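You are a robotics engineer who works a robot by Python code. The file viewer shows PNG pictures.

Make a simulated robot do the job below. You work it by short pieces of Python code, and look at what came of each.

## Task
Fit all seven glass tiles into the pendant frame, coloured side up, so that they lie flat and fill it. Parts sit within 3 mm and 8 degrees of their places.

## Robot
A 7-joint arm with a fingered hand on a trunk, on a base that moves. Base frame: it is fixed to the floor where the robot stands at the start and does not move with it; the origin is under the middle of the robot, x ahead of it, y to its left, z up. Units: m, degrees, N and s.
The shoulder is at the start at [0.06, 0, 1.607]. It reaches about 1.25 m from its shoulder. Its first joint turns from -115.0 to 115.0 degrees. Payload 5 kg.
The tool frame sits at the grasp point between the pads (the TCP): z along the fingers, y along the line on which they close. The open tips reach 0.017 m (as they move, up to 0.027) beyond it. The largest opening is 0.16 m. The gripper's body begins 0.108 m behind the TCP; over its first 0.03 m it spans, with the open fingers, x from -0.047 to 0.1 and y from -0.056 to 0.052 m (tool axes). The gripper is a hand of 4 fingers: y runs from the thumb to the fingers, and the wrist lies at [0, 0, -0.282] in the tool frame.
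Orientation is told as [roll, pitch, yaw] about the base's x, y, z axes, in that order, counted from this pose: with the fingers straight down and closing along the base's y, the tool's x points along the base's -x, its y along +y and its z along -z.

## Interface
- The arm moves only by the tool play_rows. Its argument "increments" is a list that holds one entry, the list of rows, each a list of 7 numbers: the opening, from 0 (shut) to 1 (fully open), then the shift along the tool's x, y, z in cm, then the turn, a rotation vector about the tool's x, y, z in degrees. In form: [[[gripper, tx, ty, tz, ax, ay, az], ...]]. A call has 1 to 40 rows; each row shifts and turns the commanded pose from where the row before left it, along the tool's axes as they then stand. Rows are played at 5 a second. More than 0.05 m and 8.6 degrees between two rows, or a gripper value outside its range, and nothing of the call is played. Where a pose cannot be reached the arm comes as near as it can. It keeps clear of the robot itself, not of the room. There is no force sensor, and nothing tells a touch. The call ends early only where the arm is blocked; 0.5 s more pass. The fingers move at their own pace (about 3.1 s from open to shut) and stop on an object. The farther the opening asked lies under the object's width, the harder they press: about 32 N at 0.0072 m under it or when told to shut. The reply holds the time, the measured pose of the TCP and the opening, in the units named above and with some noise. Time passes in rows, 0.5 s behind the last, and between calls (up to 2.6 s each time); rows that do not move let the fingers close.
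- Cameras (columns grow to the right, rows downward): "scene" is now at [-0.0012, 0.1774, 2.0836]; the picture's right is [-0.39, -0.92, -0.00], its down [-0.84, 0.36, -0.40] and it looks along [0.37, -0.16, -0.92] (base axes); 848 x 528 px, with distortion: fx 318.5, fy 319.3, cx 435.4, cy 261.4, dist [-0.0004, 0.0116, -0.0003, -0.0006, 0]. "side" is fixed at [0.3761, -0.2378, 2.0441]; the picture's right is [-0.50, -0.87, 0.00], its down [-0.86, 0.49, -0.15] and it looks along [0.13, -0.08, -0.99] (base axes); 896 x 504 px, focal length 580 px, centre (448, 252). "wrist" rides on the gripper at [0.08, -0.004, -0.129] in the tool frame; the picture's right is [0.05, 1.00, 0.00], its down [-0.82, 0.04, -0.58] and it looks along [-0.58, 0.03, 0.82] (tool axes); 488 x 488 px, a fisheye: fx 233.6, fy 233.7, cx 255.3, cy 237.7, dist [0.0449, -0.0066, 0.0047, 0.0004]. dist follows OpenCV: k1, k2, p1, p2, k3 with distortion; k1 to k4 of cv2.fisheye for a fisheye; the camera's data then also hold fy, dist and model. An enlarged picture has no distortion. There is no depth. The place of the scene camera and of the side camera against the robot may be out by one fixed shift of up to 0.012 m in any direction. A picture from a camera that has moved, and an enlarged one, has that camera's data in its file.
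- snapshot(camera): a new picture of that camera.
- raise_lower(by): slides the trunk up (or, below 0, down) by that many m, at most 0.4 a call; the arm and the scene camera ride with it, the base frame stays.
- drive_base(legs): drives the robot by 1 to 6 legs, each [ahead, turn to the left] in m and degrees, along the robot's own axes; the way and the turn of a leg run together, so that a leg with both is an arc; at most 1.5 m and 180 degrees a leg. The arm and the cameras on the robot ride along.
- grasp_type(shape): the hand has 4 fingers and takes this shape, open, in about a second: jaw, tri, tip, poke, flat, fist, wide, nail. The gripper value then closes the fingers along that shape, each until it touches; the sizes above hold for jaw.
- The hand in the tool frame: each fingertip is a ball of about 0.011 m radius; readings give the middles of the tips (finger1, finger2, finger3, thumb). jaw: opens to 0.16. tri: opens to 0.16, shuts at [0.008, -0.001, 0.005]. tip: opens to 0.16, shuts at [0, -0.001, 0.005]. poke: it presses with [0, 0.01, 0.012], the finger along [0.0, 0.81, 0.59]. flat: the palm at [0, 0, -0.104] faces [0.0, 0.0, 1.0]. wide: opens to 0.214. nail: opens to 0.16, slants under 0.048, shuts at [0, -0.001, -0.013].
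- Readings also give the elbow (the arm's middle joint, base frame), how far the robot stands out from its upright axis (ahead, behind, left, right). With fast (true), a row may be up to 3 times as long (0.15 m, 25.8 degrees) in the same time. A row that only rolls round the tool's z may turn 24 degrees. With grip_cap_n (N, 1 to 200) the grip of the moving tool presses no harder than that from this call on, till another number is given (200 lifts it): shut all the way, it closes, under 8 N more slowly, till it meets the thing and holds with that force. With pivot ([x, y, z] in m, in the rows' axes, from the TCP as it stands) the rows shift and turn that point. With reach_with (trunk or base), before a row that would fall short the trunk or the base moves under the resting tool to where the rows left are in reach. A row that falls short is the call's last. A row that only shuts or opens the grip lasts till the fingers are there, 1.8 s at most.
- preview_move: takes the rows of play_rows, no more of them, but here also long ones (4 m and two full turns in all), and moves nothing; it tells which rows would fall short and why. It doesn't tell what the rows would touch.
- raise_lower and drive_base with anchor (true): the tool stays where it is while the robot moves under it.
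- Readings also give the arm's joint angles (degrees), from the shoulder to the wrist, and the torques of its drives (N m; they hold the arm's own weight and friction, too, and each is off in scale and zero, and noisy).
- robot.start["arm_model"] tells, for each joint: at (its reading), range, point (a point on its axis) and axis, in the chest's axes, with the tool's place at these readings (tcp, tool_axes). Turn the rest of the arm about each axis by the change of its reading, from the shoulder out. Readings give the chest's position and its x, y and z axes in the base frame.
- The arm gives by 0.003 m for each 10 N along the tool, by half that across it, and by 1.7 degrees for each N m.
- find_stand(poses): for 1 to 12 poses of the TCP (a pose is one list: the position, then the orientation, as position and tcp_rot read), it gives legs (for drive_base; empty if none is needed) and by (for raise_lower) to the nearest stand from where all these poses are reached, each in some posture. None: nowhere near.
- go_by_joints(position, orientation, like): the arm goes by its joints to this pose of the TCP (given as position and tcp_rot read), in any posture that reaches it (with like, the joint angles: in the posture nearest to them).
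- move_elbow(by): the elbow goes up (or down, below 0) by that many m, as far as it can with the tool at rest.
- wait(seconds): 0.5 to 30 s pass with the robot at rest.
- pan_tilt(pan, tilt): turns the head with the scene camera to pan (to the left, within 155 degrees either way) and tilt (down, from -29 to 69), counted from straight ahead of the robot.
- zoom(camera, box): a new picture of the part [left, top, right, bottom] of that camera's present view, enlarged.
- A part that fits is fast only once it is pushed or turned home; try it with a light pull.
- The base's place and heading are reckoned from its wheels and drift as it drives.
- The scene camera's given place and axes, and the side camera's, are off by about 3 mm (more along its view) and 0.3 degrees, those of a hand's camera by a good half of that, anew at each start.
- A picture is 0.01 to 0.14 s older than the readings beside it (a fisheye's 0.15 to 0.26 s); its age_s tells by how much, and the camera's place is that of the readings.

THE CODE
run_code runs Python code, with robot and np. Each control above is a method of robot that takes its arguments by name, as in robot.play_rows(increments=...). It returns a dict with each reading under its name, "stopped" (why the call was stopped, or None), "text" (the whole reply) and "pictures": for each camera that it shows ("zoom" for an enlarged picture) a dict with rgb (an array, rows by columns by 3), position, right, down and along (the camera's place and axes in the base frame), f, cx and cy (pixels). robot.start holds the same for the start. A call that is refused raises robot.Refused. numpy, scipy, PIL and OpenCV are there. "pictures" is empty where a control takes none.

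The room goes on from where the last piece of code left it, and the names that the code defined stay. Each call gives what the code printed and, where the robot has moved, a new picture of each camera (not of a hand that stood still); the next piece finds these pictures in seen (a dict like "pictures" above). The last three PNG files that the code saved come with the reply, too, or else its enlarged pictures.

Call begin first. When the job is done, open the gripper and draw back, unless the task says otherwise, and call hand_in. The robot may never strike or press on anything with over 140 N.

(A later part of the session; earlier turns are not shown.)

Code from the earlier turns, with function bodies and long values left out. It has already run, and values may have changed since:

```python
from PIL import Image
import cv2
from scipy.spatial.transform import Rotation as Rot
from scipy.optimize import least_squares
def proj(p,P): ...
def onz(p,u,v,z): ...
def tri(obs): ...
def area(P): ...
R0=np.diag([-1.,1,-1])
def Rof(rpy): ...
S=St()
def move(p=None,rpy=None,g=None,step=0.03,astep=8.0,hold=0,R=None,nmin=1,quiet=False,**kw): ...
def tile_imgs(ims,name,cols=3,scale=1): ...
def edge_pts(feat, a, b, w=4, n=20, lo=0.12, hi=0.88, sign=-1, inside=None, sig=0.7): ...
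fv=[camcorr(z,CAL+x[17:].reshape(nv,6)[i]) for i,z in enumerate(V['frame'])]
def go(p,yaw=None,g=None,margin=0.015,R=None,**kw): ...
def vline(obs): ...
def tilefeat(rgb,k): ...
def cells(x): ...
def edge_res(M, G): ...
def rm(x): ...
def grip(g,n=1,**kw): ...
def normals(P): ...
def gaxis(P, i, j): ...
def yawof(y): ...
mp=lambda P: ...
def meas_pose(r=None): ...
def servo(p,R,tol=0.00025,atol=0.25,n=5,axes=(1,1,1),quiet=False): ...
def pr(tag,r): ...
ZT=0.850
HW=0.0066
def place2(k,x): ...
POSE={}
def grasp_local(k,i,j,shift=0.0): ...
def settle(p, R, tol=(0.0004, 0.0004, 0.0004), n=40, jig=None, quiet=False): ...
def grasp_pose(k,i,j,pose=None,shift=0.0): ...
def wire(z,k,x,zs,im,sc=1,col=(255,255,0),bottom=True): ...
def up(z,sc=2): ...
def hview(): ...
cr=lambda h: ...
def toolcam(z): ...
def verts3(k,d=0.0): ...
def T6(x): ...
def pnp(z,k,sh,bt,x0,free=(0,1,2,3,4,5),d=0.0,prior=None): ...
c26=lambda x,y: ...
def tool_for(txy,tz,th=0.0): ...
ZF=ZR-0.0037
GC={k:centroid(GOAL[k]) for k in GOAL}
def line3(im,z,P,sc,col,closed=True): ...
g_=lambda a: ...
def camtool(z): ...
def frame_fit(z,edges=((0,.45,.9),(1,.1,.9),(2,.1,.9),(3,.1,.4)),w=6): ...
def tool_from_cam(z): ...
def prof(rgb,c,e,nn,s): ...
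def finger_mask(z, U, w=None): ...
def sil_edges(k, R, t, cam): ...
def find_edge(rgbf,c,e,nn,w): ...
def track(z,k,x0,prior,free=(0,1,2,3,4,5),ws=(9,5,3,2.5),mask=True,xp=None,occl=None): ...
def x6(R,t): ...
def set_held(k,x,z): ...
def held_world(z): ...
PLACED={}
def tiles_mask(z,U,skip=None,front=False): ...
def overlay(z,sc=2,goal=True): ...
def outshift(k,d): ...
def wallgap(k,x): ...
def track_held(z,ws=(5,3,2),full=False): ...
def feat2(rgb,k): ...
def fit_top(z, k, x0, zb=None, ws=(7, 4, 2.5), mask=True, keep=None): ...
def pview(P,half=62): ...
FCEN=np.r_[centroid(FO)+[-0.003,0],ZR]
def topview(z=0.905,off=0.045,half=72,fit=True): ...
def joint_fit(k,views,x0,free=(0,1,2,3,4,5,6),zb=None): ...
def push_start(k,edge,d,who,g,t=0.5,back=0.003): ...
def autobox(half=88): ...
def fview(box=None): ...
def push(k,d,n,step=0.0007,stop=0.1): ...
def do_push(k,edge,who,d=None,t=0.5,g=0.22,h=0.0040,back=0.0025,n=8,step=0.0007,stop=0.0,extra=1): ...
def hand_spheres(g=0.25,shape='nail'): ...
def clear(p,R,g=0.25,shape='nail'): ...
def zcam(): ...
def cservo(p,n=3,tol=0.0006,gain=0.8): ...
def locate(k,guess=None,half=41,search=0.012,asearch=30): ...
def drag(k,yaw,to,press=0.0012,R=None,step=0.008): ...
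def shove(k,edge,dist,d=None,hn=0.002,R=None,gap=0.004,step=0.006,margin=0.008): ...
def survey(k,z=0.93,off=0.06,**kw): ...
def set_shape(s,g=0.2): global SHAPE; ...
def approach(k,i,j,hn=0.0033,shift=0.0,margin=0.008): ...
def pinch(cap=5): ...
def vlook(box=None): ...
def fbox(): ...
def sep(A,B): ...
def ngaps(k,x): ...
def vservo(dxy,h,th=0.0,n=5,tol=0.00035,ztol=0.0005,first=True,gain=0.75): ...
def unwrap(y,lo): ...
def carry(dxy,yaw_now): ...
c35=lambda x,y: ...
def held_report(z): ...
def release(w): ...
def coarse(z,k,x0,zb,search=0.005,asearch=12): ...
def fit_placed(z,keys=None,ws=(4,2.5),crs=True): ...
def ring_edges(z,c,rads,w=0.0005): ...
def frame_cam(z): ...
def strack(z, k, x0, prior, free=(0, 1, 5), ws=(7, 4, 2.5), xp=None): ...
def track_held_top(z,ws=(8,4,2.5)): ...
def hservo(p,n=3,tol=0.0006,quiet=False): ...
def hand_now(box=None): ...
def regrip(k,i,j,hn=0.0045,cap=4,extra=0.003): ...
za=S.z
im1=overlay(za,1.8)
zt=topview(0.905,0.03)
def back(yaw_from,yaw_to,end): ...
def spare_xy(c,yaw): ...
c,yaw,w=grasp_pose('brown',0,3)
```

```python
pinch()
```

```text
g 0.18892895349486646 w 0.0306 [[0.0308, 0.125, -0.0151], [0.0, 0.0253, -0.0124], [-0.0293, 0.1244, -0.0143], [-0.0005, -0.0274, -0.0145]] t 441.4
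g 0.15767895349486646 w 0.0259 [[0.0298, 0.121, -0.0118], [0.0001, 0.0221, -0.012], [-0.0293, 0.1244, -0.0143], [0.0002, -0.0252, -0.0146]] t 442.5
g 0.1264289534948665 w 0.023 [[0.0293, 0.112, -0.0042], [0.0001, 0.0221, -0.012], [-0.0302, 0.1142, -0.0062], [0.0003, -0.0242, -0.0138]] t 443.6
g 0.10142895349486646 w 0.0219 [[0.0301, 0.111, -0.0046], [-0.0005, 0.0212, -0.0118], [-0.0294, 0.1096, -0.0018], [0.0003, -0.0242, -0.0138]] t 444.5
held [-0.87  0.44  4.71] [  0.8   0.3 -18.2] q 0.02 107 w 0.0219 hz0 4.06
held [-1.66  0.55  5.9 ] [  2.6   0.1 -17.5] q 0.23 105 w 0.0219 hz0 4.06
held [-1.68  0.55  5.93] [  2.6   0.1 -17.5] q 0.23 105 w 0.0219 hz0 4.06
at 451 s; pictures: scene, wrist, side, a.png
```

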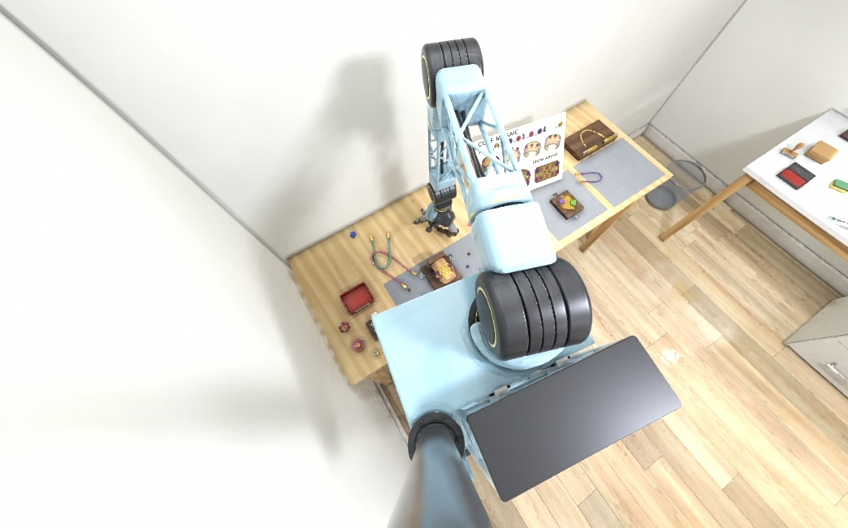

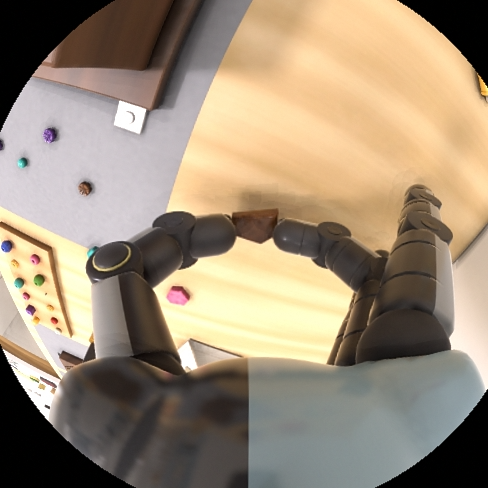

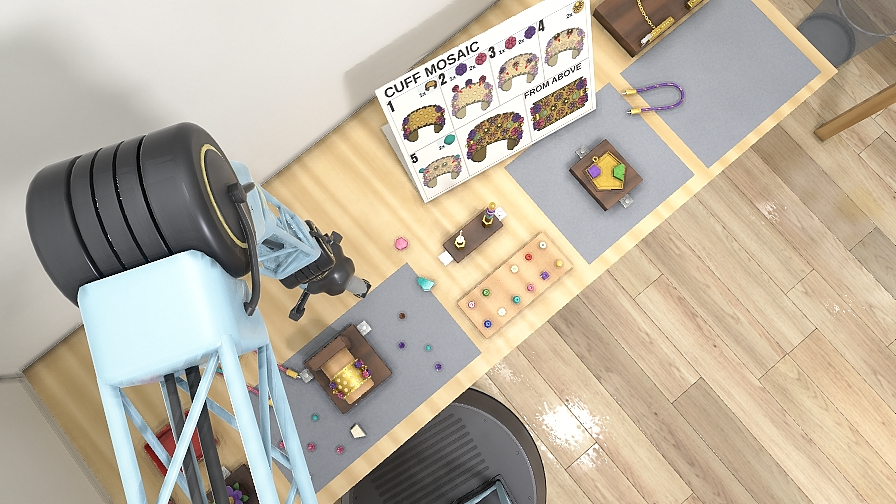

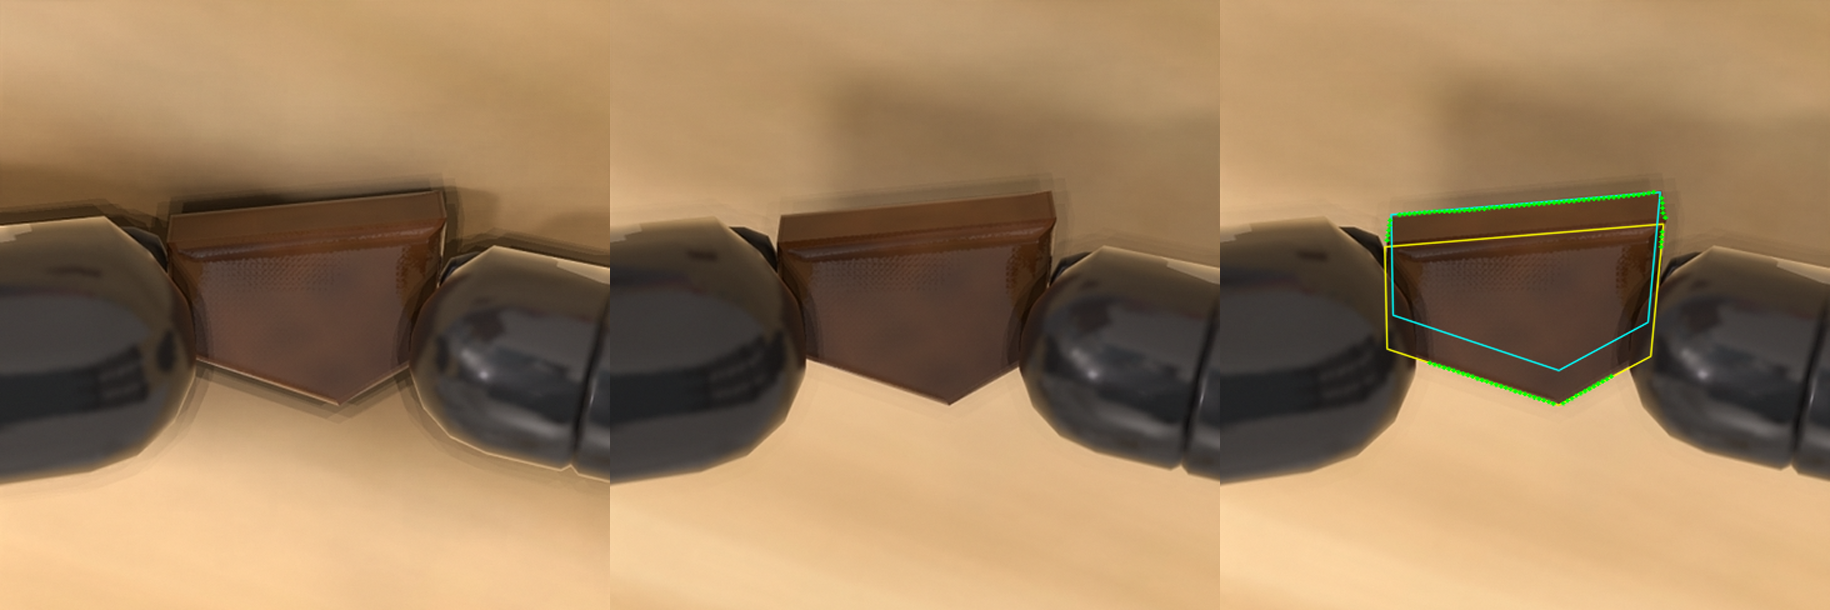

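```python
def feat2(rgb,k):
    a=cv2.GaussianBlur(rgb.astype(np.float32),(0,0),0.5)+10;R_,G_,B_=np.log(a[...,0]),np.log(a[...,1]),np.log(a[...,2])
    return {'teal':G_-R_+0.5*(B_-R_),'pink':(R_+B_)/2-G_,'purple':B_-G_,'blue':B_-(R_+G_)/2,'green':G_-R_,'brown':R_*0.6-G_*1.3+B_*0.35,'cream':B_*0.7+G_*0.3}[k]*100
S.hz=0.0042;x,e=track_held(S.h);print(S.held[2],e)
carry(outshift('brown',-0.001),-58)
h=hview();x,e=track_held(h,ws=(9,5,3,2.5));print(S.held[2],e,h['w'])
z=frame_cam(fview(fbox()));held_report(z)
tile_imgs([S.h['rgb'],overlay(h,1),overlay(z,1)],'a.png',3,1.25)
```

```text
[-0.0009  0.0005  0.0042] 0.4143482178104232
place yaw -39.3
t 462.1 pos [0.4798, -0.6888, 0.9075] rot [0.1, 0.0, -39.3] w 0.0218 stop None | cmd [ 0.4818 -0.6887  0.9076] [  0.    0.  -39.3]
[-0.0009  0.0002  0.0042] 0.20547800222667018 0.0218
d [-1.52 -0.27] tilt [ 0.  -0.  -0.8] corner heights [29.7 29.7 29.7 29.7 29.7] gaps [-0.48, -0.39] {'green': 1.09}
at 463 s; pictures: scene, wrist, side, a.png
```

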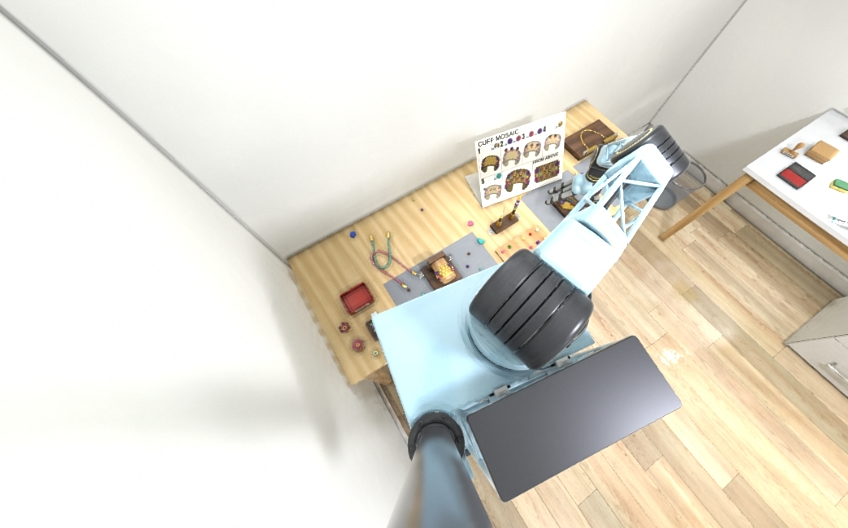

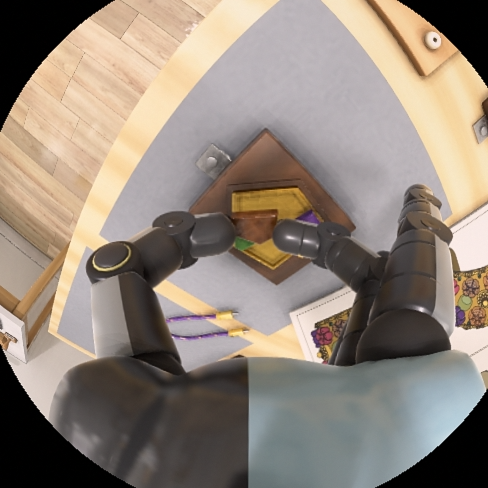

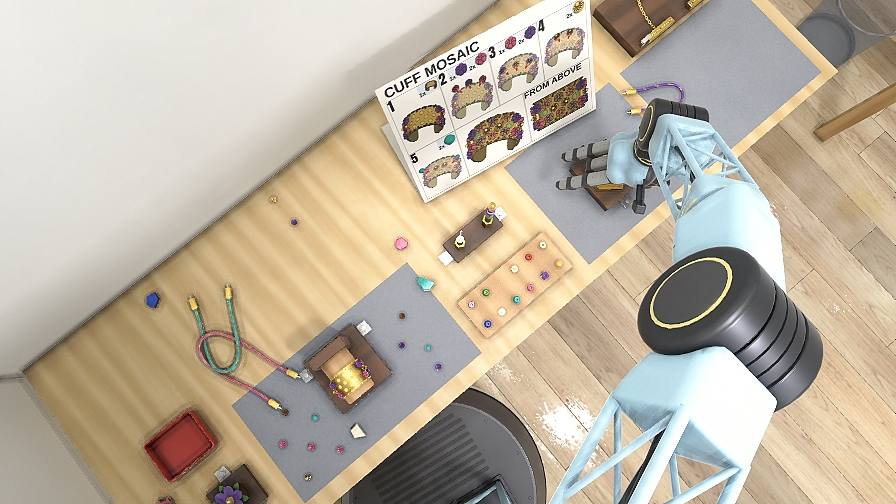

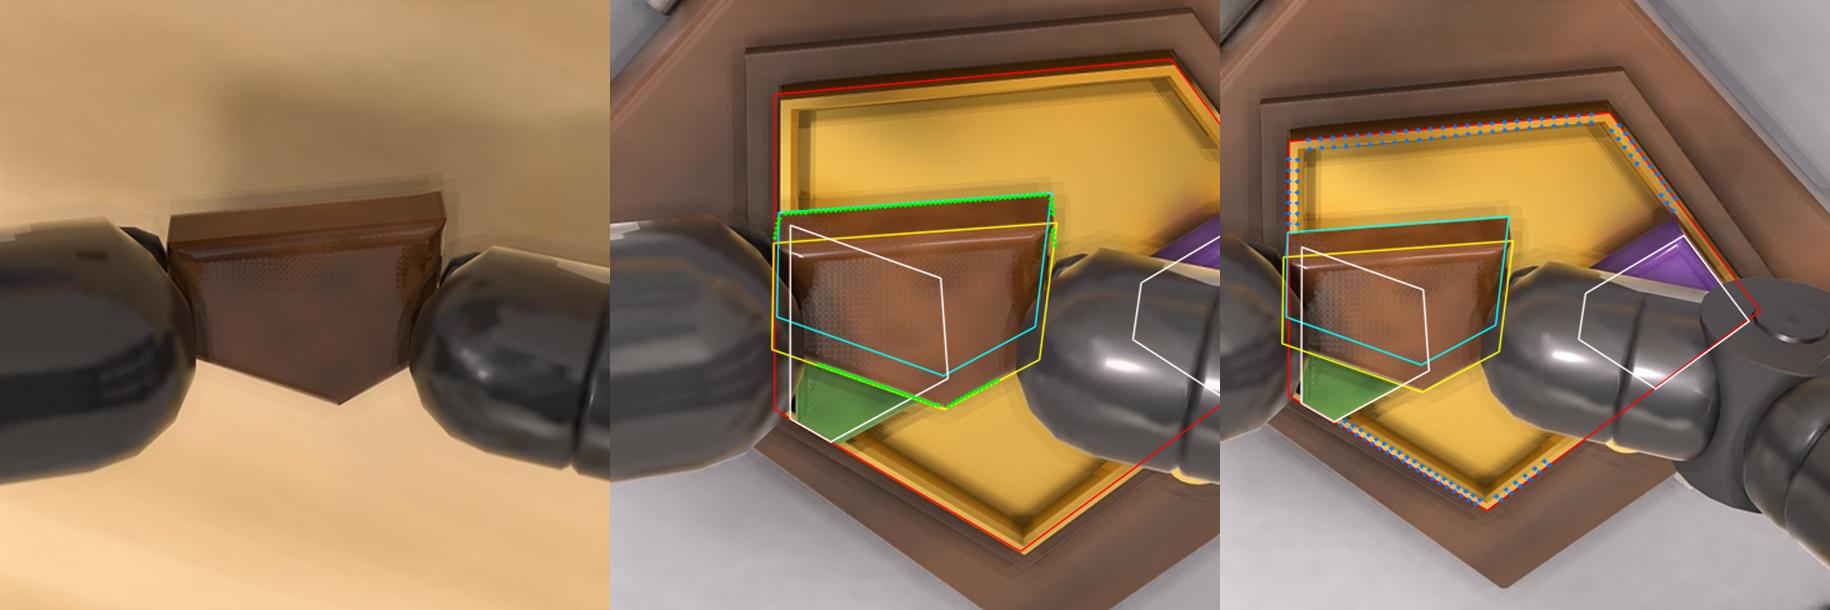

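```python
bc=[tri([(fv[0],123,397),(fv[5],1354-976,492-488)])[0],tri([(fv[0],473,365),(fv[3],412,826-488)])[0]]
bn=[onz(fv[5],1051-976,940-488,0.871),onz(fv[5],1354-976,912-488,0.871)]
print(bc,bn)
BLK=np.array([onz(fv[0],123,397,0.871)[:2],onz(fv[0],473,365,0.871)[:2],bn[0][:2],bn[1][:2]]);print(BLK,area(BLK))
def block_clear(p,R):
    o=[]
    for sx in(-.03,.03):
        for yy,zz in((.10,.002),(.112,-.006),(.125,-.014)):
            q=p+R@np.array([sx,yy,zz]);d=-cv2.pointPolygonTest((BLK*1e3).astype(np.float32),(float(q[0]*1e3),float(q[1]*1e3)),True)/1e3
            o.append(np.hypot(max(d,0),max(q[2]-0.872,0))-0.012)
    return round(min(o),4)
def entry(k,rmax=0.005,cap=0.002):
    best=(-9,)
    for dx in np.arange(-rmax,rmax+1e-9,0.00025):
        for dy in np.arange(-rmax,rmax+1e-9,0.00025):
            if np.hypot(dx,dy)>rmax: continue
            x=np.r_[GC[k]+[dx,dy],ZF,0,0,0];m=min(wallgap(k,x)+list(ngaps(k,x).values())+[cap*1e3])-0.1*np.hypot(dx,dy)*1e3
            if m>best[0]:best=(m,np.array([dx,dy]),wallgap(k,x),ngaps(k,x))
    print('entry',best);return best[1]
en=entry('brown');p,R=tool_for(GC['brown']+en,ZF);print('block clearance',block_clear(p,R),clear(p,R,0.2))
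assert block_clear(p,R)>0.003
def track_held_top(z,ws=(6,3.5,2.5)):
    k=S.held[0];R,t=held_world(z);x0=x6(R,t);tp_,Rt=tool_from_cam(z);x0[3:5]=0;x0[2]=max(tp_[2]-S.hz,ZF)
    if k in('brown','cream'):
        x,obs,e=track(z,k,x0,np.array([.002,.002,1,1,1,.06]),free=(0,1,5),ws=ws);e=round(float(e),2)
    else: x,obs,e=strack(z,k,x0,np.array([.002,.002,1,1,1,.06]),ws=ws)
    set_held(k,x,z);z['obs']=obs;return x,(e,len(obs))
vservo(en,0.011,n=3,tol=0.0006,ztol=0.001);im1=overlay(S.z,1.8)
Image.fromarray(im1).save('a.png')
```

```text
[array([ 0.5702, -0.7282,  0.8702]), array([ 0.5074, -0.6653,  0.9696])] [array([ 0.4425, -0.6514,  0.871 ]), array([ 0.4588, -0.7469,  0.871 ])]
[[ 0.5696 -0.7282]
 [ 0.5532 -0.6315]
 [ 0.4425 -0.6514]
 [ 0.4588 -0.7469]] 0.010959069354844475
entry (np.float64(1.392375670636429), array([0.0033, 0.0035]), [1.87, 5.65], {'green': 1.97})
block clearance 0.0058 {'post': np.float64(0.10484778984071765), 'cuff': np.float64(0.47411991792304187), 'card': np.float64(0.06083387943301209), 'wall': np.float64(0.3453346735087594), 'beads': np.float64(0.06962164656664031)}
tile d [-1.54 -0.23] h 29.77 th -0.9 gaps [-0.54, -0.37] {'green': 1.12} | hand [-0.8  0.2  4.2] w 0.0218 (0.35, 82) [48 14 38 12 19  0] 0.02
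tile d [3.94 3.44] h 11.86 th 0.8 gaps [2.27, 5.94] {'green': 1.48} | hand [-0.7  1.   4.2] w 0.0209 (0.36, 77) [48  4 38 24 12 31] 0.02
tile d [3.57 4.03] h 11.4 th 0.9 gaps [1.63, 6.14] {'green': 2.15} | hand [-0.7  1.1  4.2] w 0.0209 (0.37, 77) [48  3 38 25 11 37] 0.02
tile d [4.41 2.83] h 9.58 th -0.4 gaps [3.12, 5.84] {'green': 0.78} | hand [-0.7  1.   4.2] w 0.0213 (0.28, 76) [ 2  3 38 24  8 33] 0.08
at 468 s; pictures: scene, wrist, side, a.png
```

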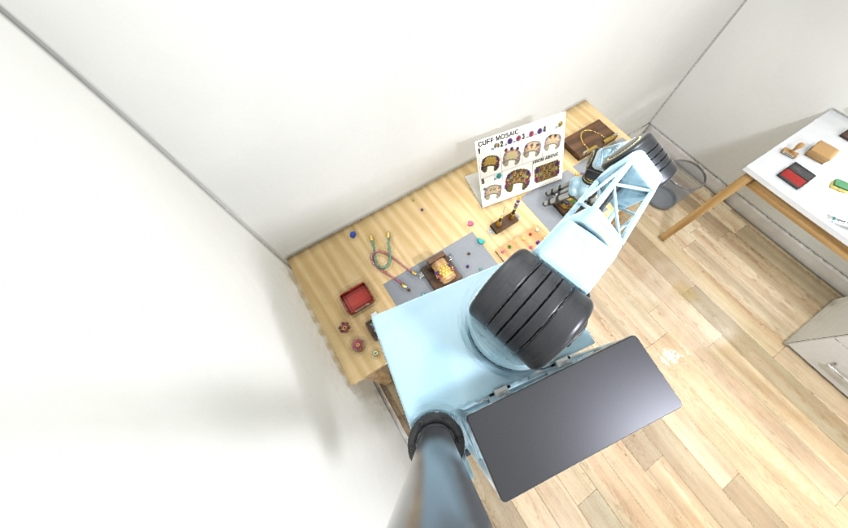

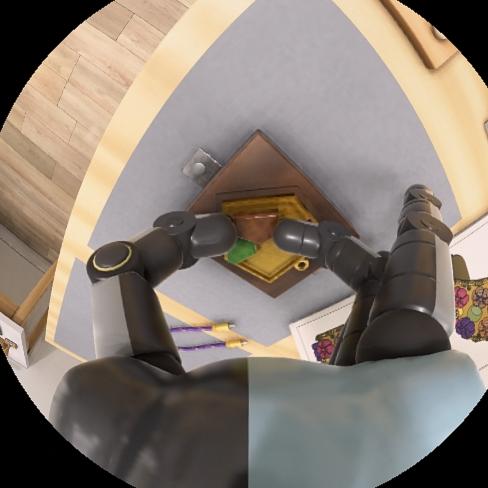

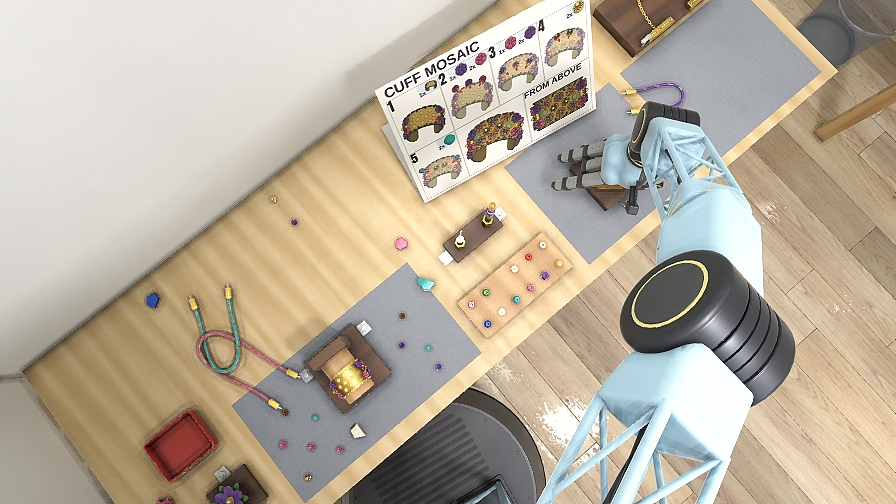

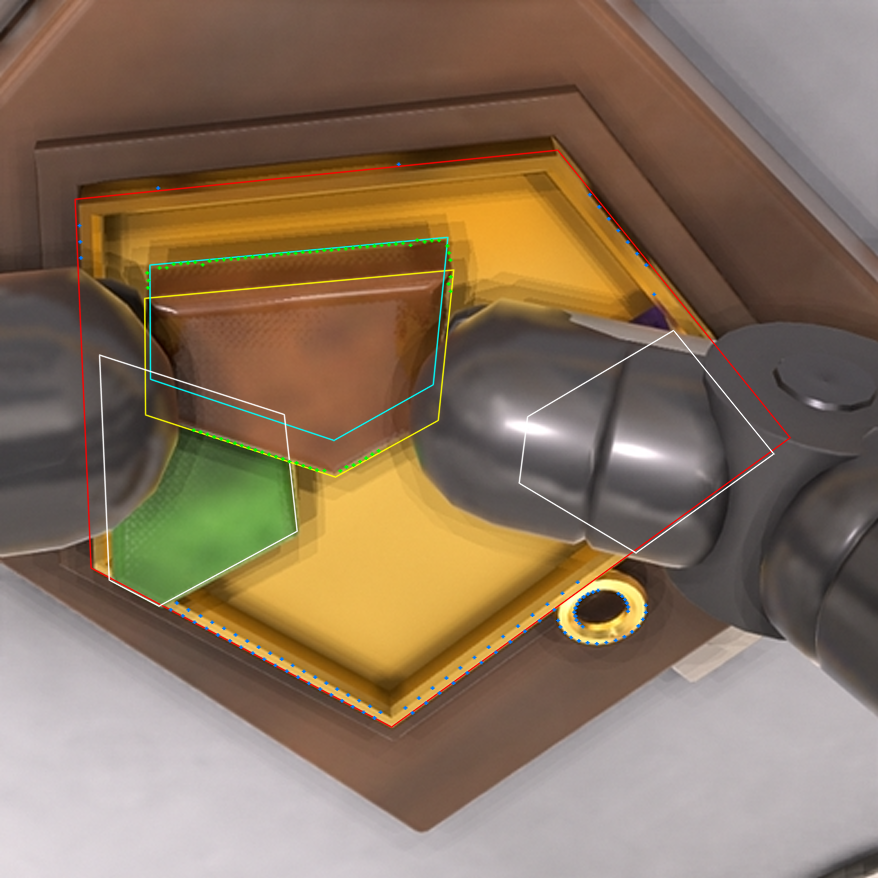

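```python
src=open('/dev/null').read()
_fc=frame_cam
def frame_cam(z):
    best=None;tp_=z['position'];v=np.r_[FCEN]-tp_;v=v/abs(v[2])
    for dz in(0,0.0012,-0.0010):
        zz=dict(z);zz['position']=z['position']-v*dz
        try:o=_fc(zz)
        except Exception as ex: continue
        sc=o['fq'][3]+0.004*o['fq'][0].sum()-3*o['fq'][1]
        if best is None or sc>best[0]:best=(sc,o)
    o=best[1];o['raw']=z;o['fq']=(o['fq'][0],o['fq'][1],((o['position']-z['position'])*1e3).round(2),o['fq'][3]);return o
print(frame_cam(S.z['raw'])['fq'])
vservo(en,0.009,n=2,tol=0.0006,ztol=0.001)
vservo(en,0.0018,n=1,tol=0.0008,ztol=0.001,first=False);im1=overlay(S.z,1.8)
vservo(outshift('brown',0.0010),0.0014,n=4,tol=0.0004,ztol=0.0007,first=False)
tile_imgs([im1,overlay(S.z,1.8)],'a.png',2)
```

```text
(array([48,  3, 38, 24, 11, 32]), 0.02, array([-1.06,  0.44,  0.97]), 2.41)
tile d [3.44 3.22] h 10.67 th -0.3 gaps [2.09, 5.52] {'green': 1.61} | hand [-0.7  1.   4.2] w 0.0213 (0.34, 76) [47  3 38 24 12 31] 0.02
tile d [3.41 3.1 ] h 9.44 th -0.4 gaps [2.11, 5.39] {'green': 1.51} | hand [-0.7  0.9  4.2] w 0.0213 (0.41, 77) [45  4 38 24 11 37] 0.03
tile d [3.62 3.86] h 3.38 th -0.5 gaps [1.87, 6.1] {'green': 2.06} | hand [-0.6  0.9  4.2] w 0.0213 (0.25, 73) [45  3 38 28 10 41] 0.02
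tile d [-0.33  0.76] h 1.82 th 0.1 gaps [0.19, 1.24] {'green': 1.47} | hand [-1.2  1.1  4.2] w 0.0213 (0.18, 73) [ 9  9 38 28  8 41] 0.02
tile d [-0.85 -0.61] h 1.57 th -0.1 gaps [0.44, -0.14] {'green': 0.55} | hand [-1.7  0.7  4.2] w 0.0213 (0.17, 73) [10 10 38 28  8 40] 0.02
tile d [-0.9 -0.6] h 1.65 th -0.0 gaps [0.41, -0.16] {'green': 0.6} | hand [-1.7  0.7  4.2] w 0.0213 (0.21, 73) [10 10 38 28  8 40] 0.02
tile d [-0.89 -0.59] h 1.65 th -0.0 gaps [0.42, -0.15] {'green': 0.59} | hand [-1.7  0.7  4.2] w 0.0213 (0.2, 73) [10 10 38 28  8 41] 0.02
at 475 s; pictures: scene, wrist, side, a.png
```

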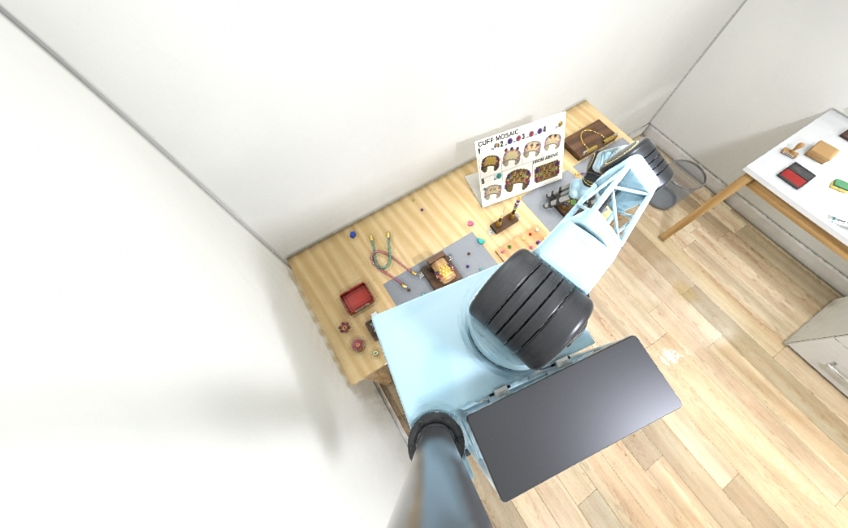

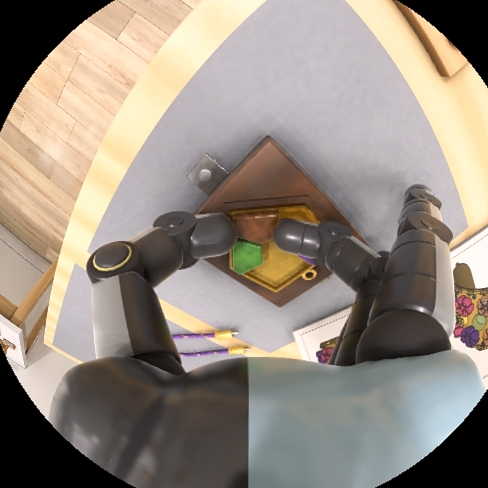

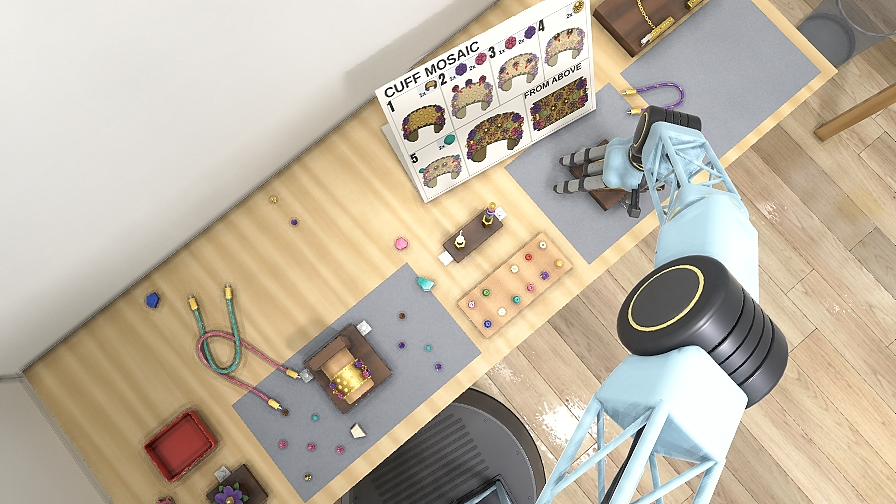

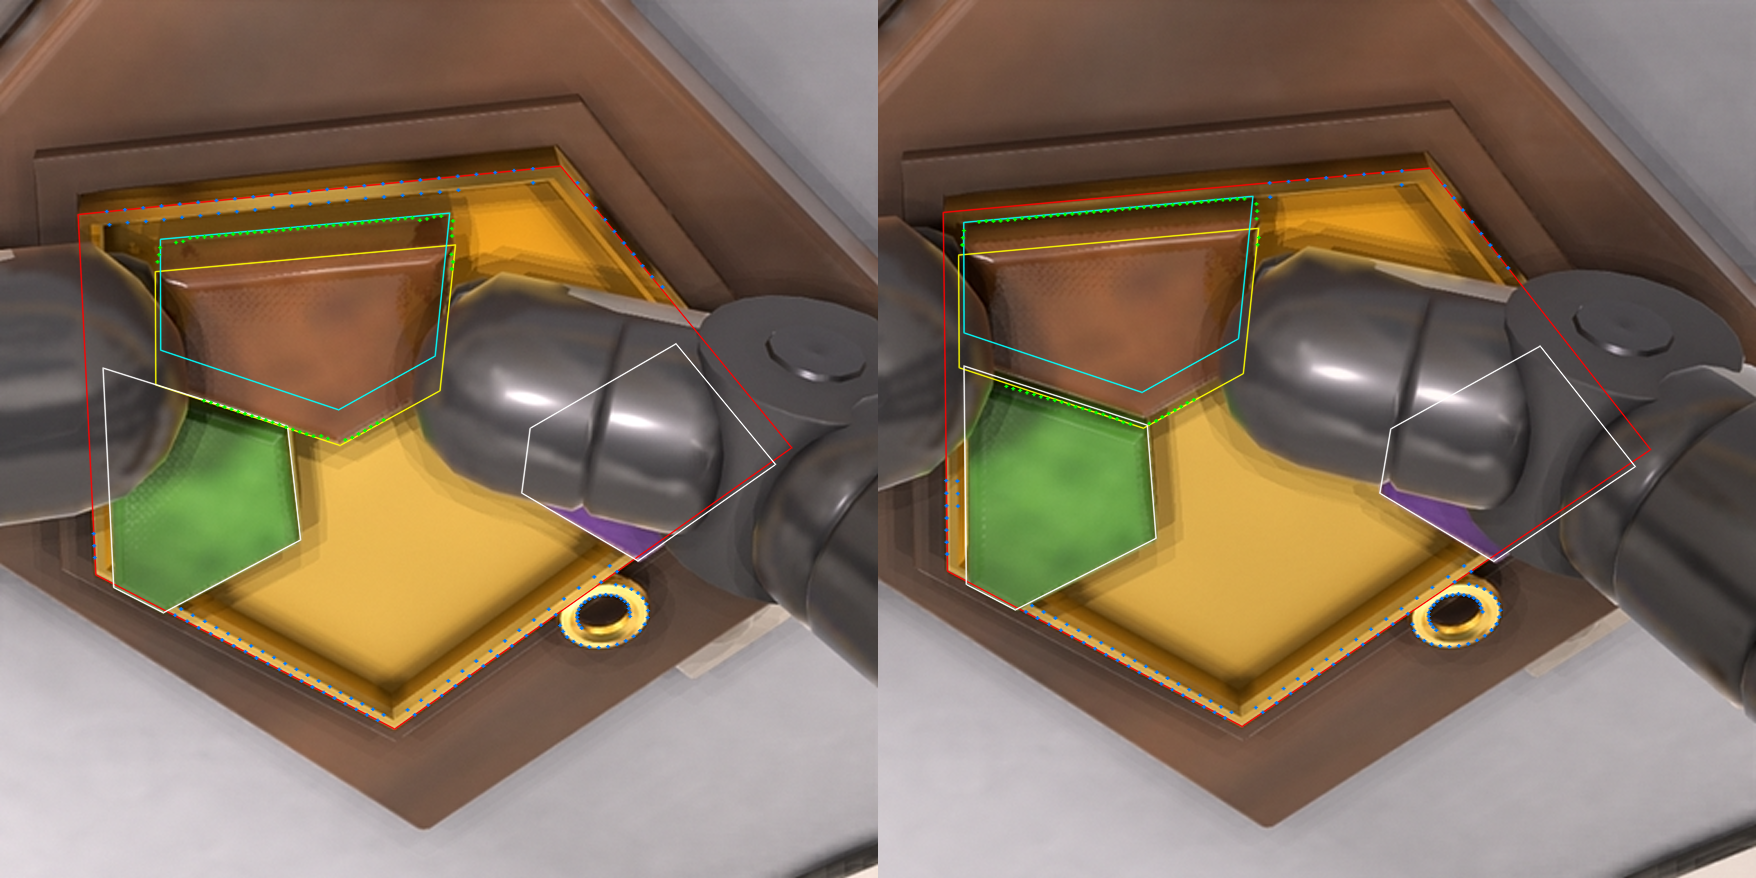

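```python
move(S.p-[0,0,0.001],hold=1,quiet=True);vlook();release(0.0292)
zt=topview(0.905,0.045);Image.fromarray(overlay(zt,2.2)).save('a.png')
```

```text
tile d [-1.77 -0.19] h 0.79 th -0.1 gaps [-0.57, -0.41] {'green': 1.38} | hand [-0.8 -0.   4.2] w 0.0214 (0.25, 74) [10 11 38 28  8 39] 0.02
g 0.20124999999999998 w 0.0316 [[0.0301, 0.1248, -0.0148], [-0.0003, 0.0267, -0.012], [-0.0305, 0.1227, -0.0127], [0.0009, -0.0296, -0.014]] t 478.4
(array([16, 27, 37, 18, 47, 50]), 0.02, array([-1.13,  0.92,  0.14]), 3.68)
purple d [1.   0.82] th 0.0 gaps [-0.25, 0.11] {} [0.06, 0.08, 0.07, 0.37, 0.39]
green d [ 0.2  -0.78] th 0.4 gaps [0.3, 0.07] {'brown': 1.21} [0.05, 0.13, 0.04, 0.06, 0.06]
brown d [-1.23 -0.22] th -0.0 gaps [-0.07, -0.08] {'green': 0.91} [0.32, 0.03, 0.0, 0.07, 0.02]
at 482 s; pictures: scene, wrist, side, a.png
```

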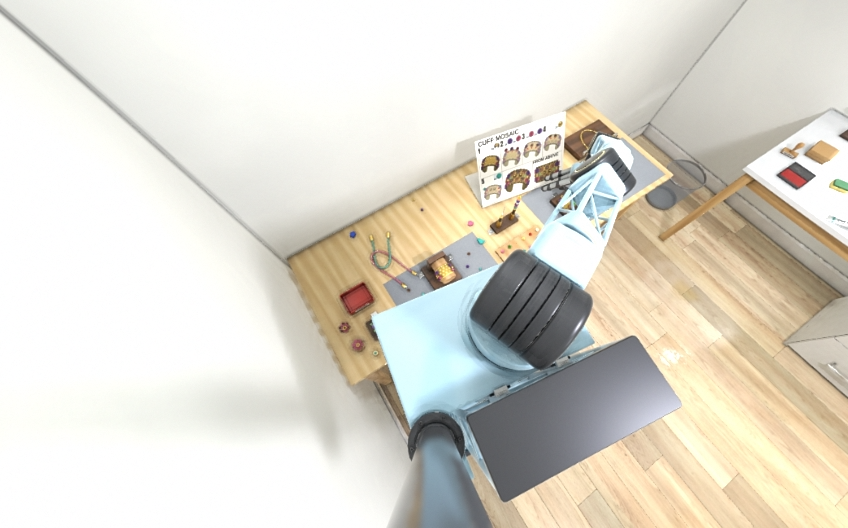

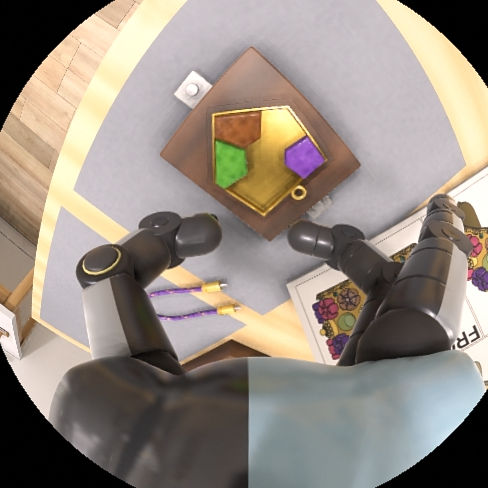

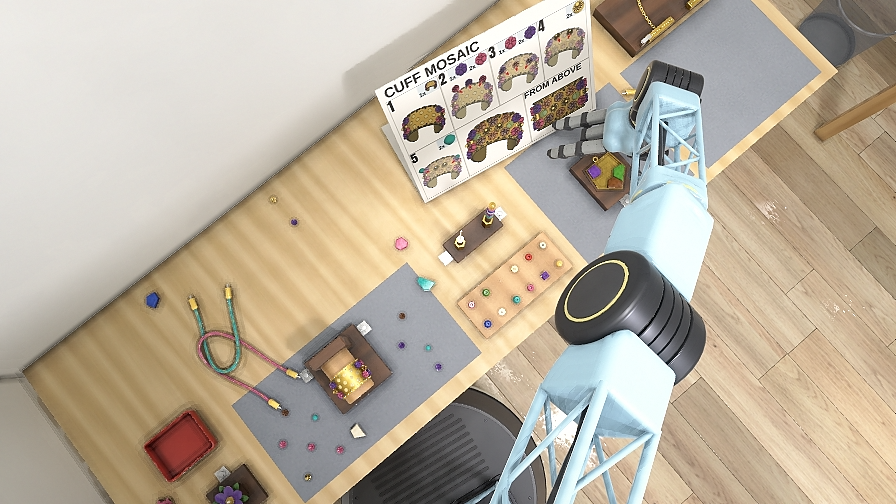

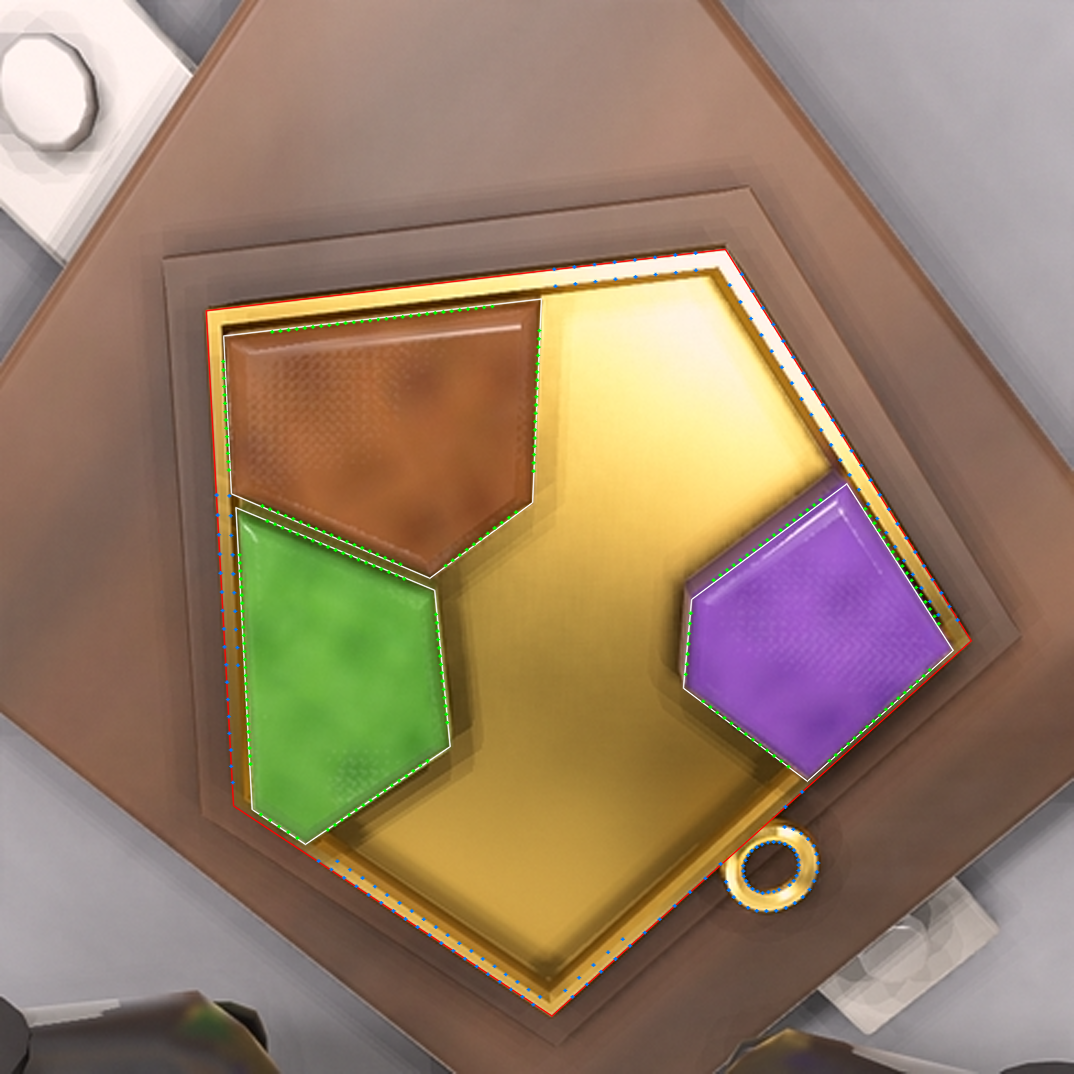

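```python
back(-39,0,[0.58,0.05,1.05])
go([0.62,0.24,1.0],10,quiet=True);set_shape('poke')
Rb=Rot.from_euler('z',10,degrees=True).as_matrix()@Rot.from_euler('y',-32,degrees=True).as_matrix()@R0
d=np.array([-0.96,0.28]);c=POSE['blue'][:2];P=place2('blue',POSE['blue']);N=normals(P);s=(N[3]@(P[3]-c))/(N[3]@-d)
a=c-d*(s+0.009+0.0035);p=np.r_[a,ZT+0.0178]-Rb@np.array([0,0,0.0043]);print(s,p,clear(p,Rb,1,'poke'))
go([0.68,0.24,0.94],R=Rb,quiet=True);go(p+[-0.008,0,0.035],R=Rb,step=0.015,hold=1,margin=0.006)
cservo(p+[-0.008,0,0.035],n=1);print(S.last['elbow'])
```

```text
0.012706587430771667 [0.7688 0.239  0.8714] {'post': np.float64(0.5046130981926538), 'cuff': np.float64(0.2112053586410807), 'card': np.float64(0.49489417510142664), 'wall': np.float64(0.011779735646233391), 'beads': np.float64(0.5078178741678383)}
t 496.5 pos [0.7558, 0.2413, 0.9068] rot [0.0, -31.9, 10.1] w 0.0001 stop None | cmd [0.7608 0.239  0.9064] [  0. -32.  10.]
  cam-based err [-1.16  1.08  0.28]
[0.4628, 0.2973, 1.5766]
at 498 s; pictures: scene, wrist, side
```

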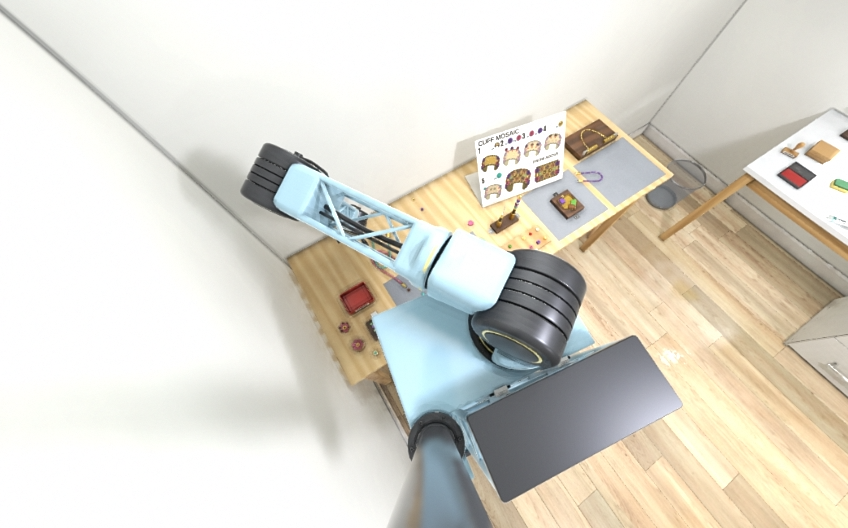

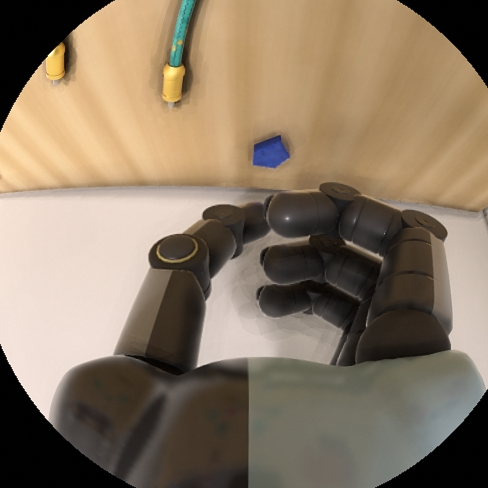

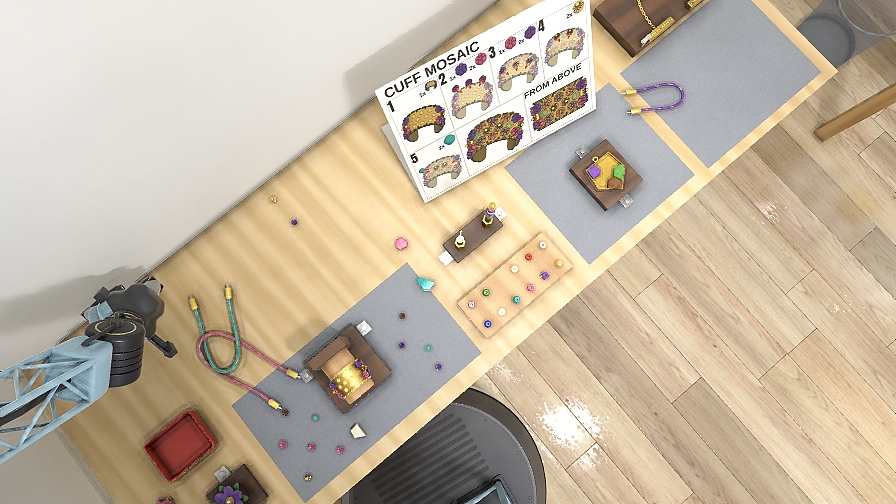

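```python
move(S.p+[0.008,0,-0.023],step=0.006,hold=1,quiet=True);cservo(p+[0,0,0.012],n=2)
move(S.p-[0,0,0.012],step=0.004,hold=1,quiet=True);cservo(p,n=1,tol=0.001)
go(S.p+np.r_[d,0]*0.0635,step=0.005,hold=1,margin=0.005);print(zcam()-p,S.last['elbow'])
move(S.p-np.r_[d,0]*0.004,quiet=True);move(S.p+[0,0,0.04],step=0.012,quiet=True);POSE['blue']=np.r_[c+d*0.06,POSE['blue'][2]]
go([0.70,0.26,0.94],10,quiet=True)
Image.fromarray(survey('blue',off=0.03,search=0.015,asearch=44)).save('a.png');print(normals(place2('blue',POSE['blue'])).round(2).tolist())
for ij in((4,1),(1,4)):
    c,yaw,w=grasp_pose('blue',*ij);print(ij,c,yaw,spare_xy(c,yaw),clear(np.r_[c,0.853],Rof([0,0,yaw]),0.22))
```

```text
cam-based err [ 0.41 -0.41  0.11]
  cam-based err [-0.48  1.1  -0.3 ]
t 506.5 pos [0.707, 0.2563, 0.8721] rot [0.0, -31.9, 10.2] w 0.0001 stop None | cmd [0.7115 0.2539 0.8714] [  0. -32.  10.]
[-0.0615  0.0174  0.001 ] [0.431, 0.3295, 1.543]
blue at [0.6925 0.2661] 113.3 [0.06, 0.08, 0.05, 0.11, 0.09] 142.2
[[-0.4, 0.91], [-0.9, -0.45], [-0.13, -0.99], [0.97, -0.26], [0.68, 0.73]]
(4, 1) [0.6922 0.2659] 126.83929003378908 [[0.574, 0.215], [0.594, 0.23], [0.61, 0.167], [0.63, 0.182]] {'post': np.float64(0.47395617091819375), 'cuff': np.float64(0.16696955443540673), 'card': np.float64(0.48647182089943), 'wall': np.float64(0.027073003195523398), 'beads': np.float64(0.4676818702613569)}
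(1, 4) [0.6933 0.2667] -53.16070996621092 [[0.811, 0.318], [0.791, 0.303], [0.775, 0.366], [0.755, 0.351]] {'post': np.float64(0.533241312849769), 'cuff': np.float64(0.2285305111273475), 'card': np.float64(0.5337598114771125), 'wall': np.float64(-0.0347549220694459), 'beads': np.float64(0.5299536488575209)}
at 512 s; pictures: scene, wrist, side, a.png
```

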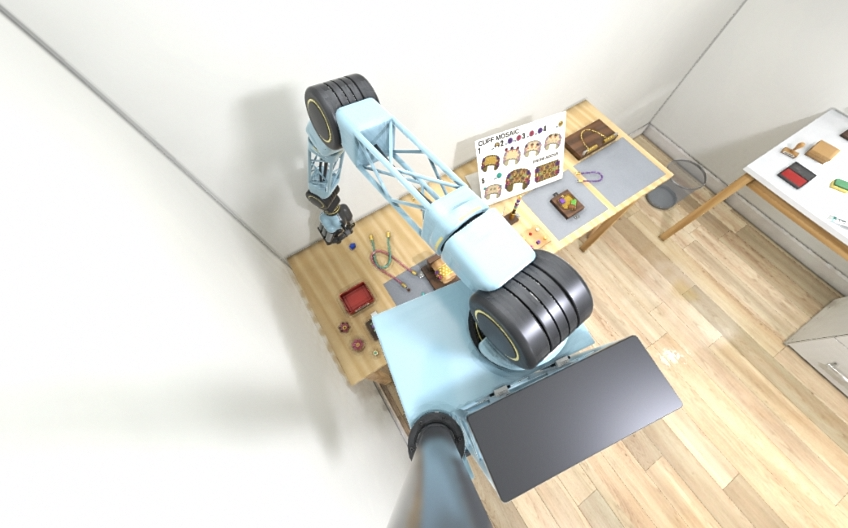

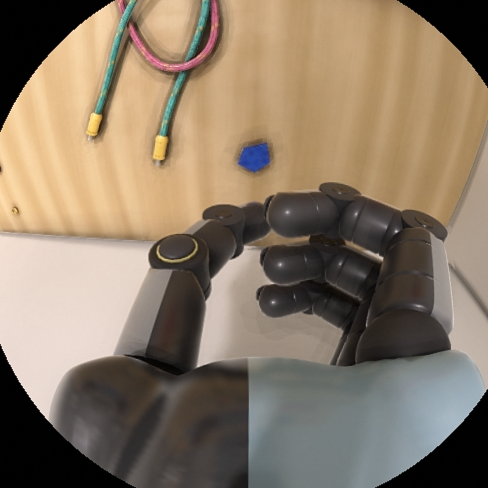

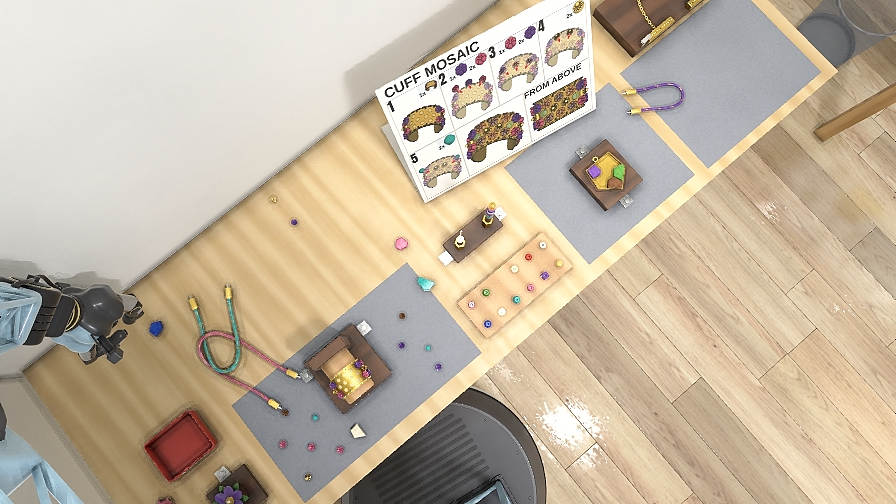

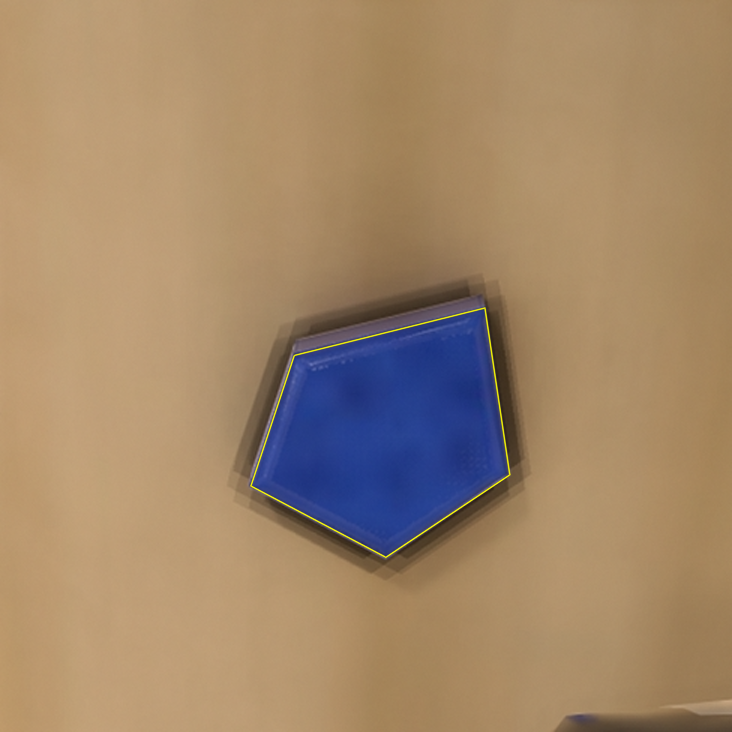

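```python
go([0.69,0.26,0.95],62,quiet=True)
shove('blue',3,0.08,d=[-0.89,0.45],margin=0.006)
im1=survey('blue',off=0.03,search=0.015,asearch=40);print(S.last['elbow'])
c,yaw,w=grasp_pose('blue',1,4);print(c,yaw,spare_xy(c,yaw),clear(np.r_[c,0.853],Rof([0,0,yaw]),0.22))
Image.fromarray(im1).save('a.png')
```

```text
shove yaw 63 from [0.7146 0.2549 0.8716]
  cam-based err [-1.27  1.81  1.6 ]
  cam-based err [-1.07  0.05 -0.  ]
  end [-76.7  39.2  -0.8]
blue at [0.6191 0.3001] 111.9 [0.07, 0.12, 0.05, 0.08, 0.1] 138.2
[0.5283, 0.173, 1.6358]
[0.62   0.3007] -54.5571955508991 [[0.739, 0.349], [0.719, 0.334], [0.704, 0.398], [0.684, 0.383]] {'post': np.float64(0.5611700945878254), 'cuff': np.float64(0.2198315297182475), 'card': np.float64(0.5744863905025472), 'wall': np.float64(0.03101723030473041), 'beads': np.float64(0.5408147227226658)}
at 528 s; pictures: scene, wrist, side, a.png
```

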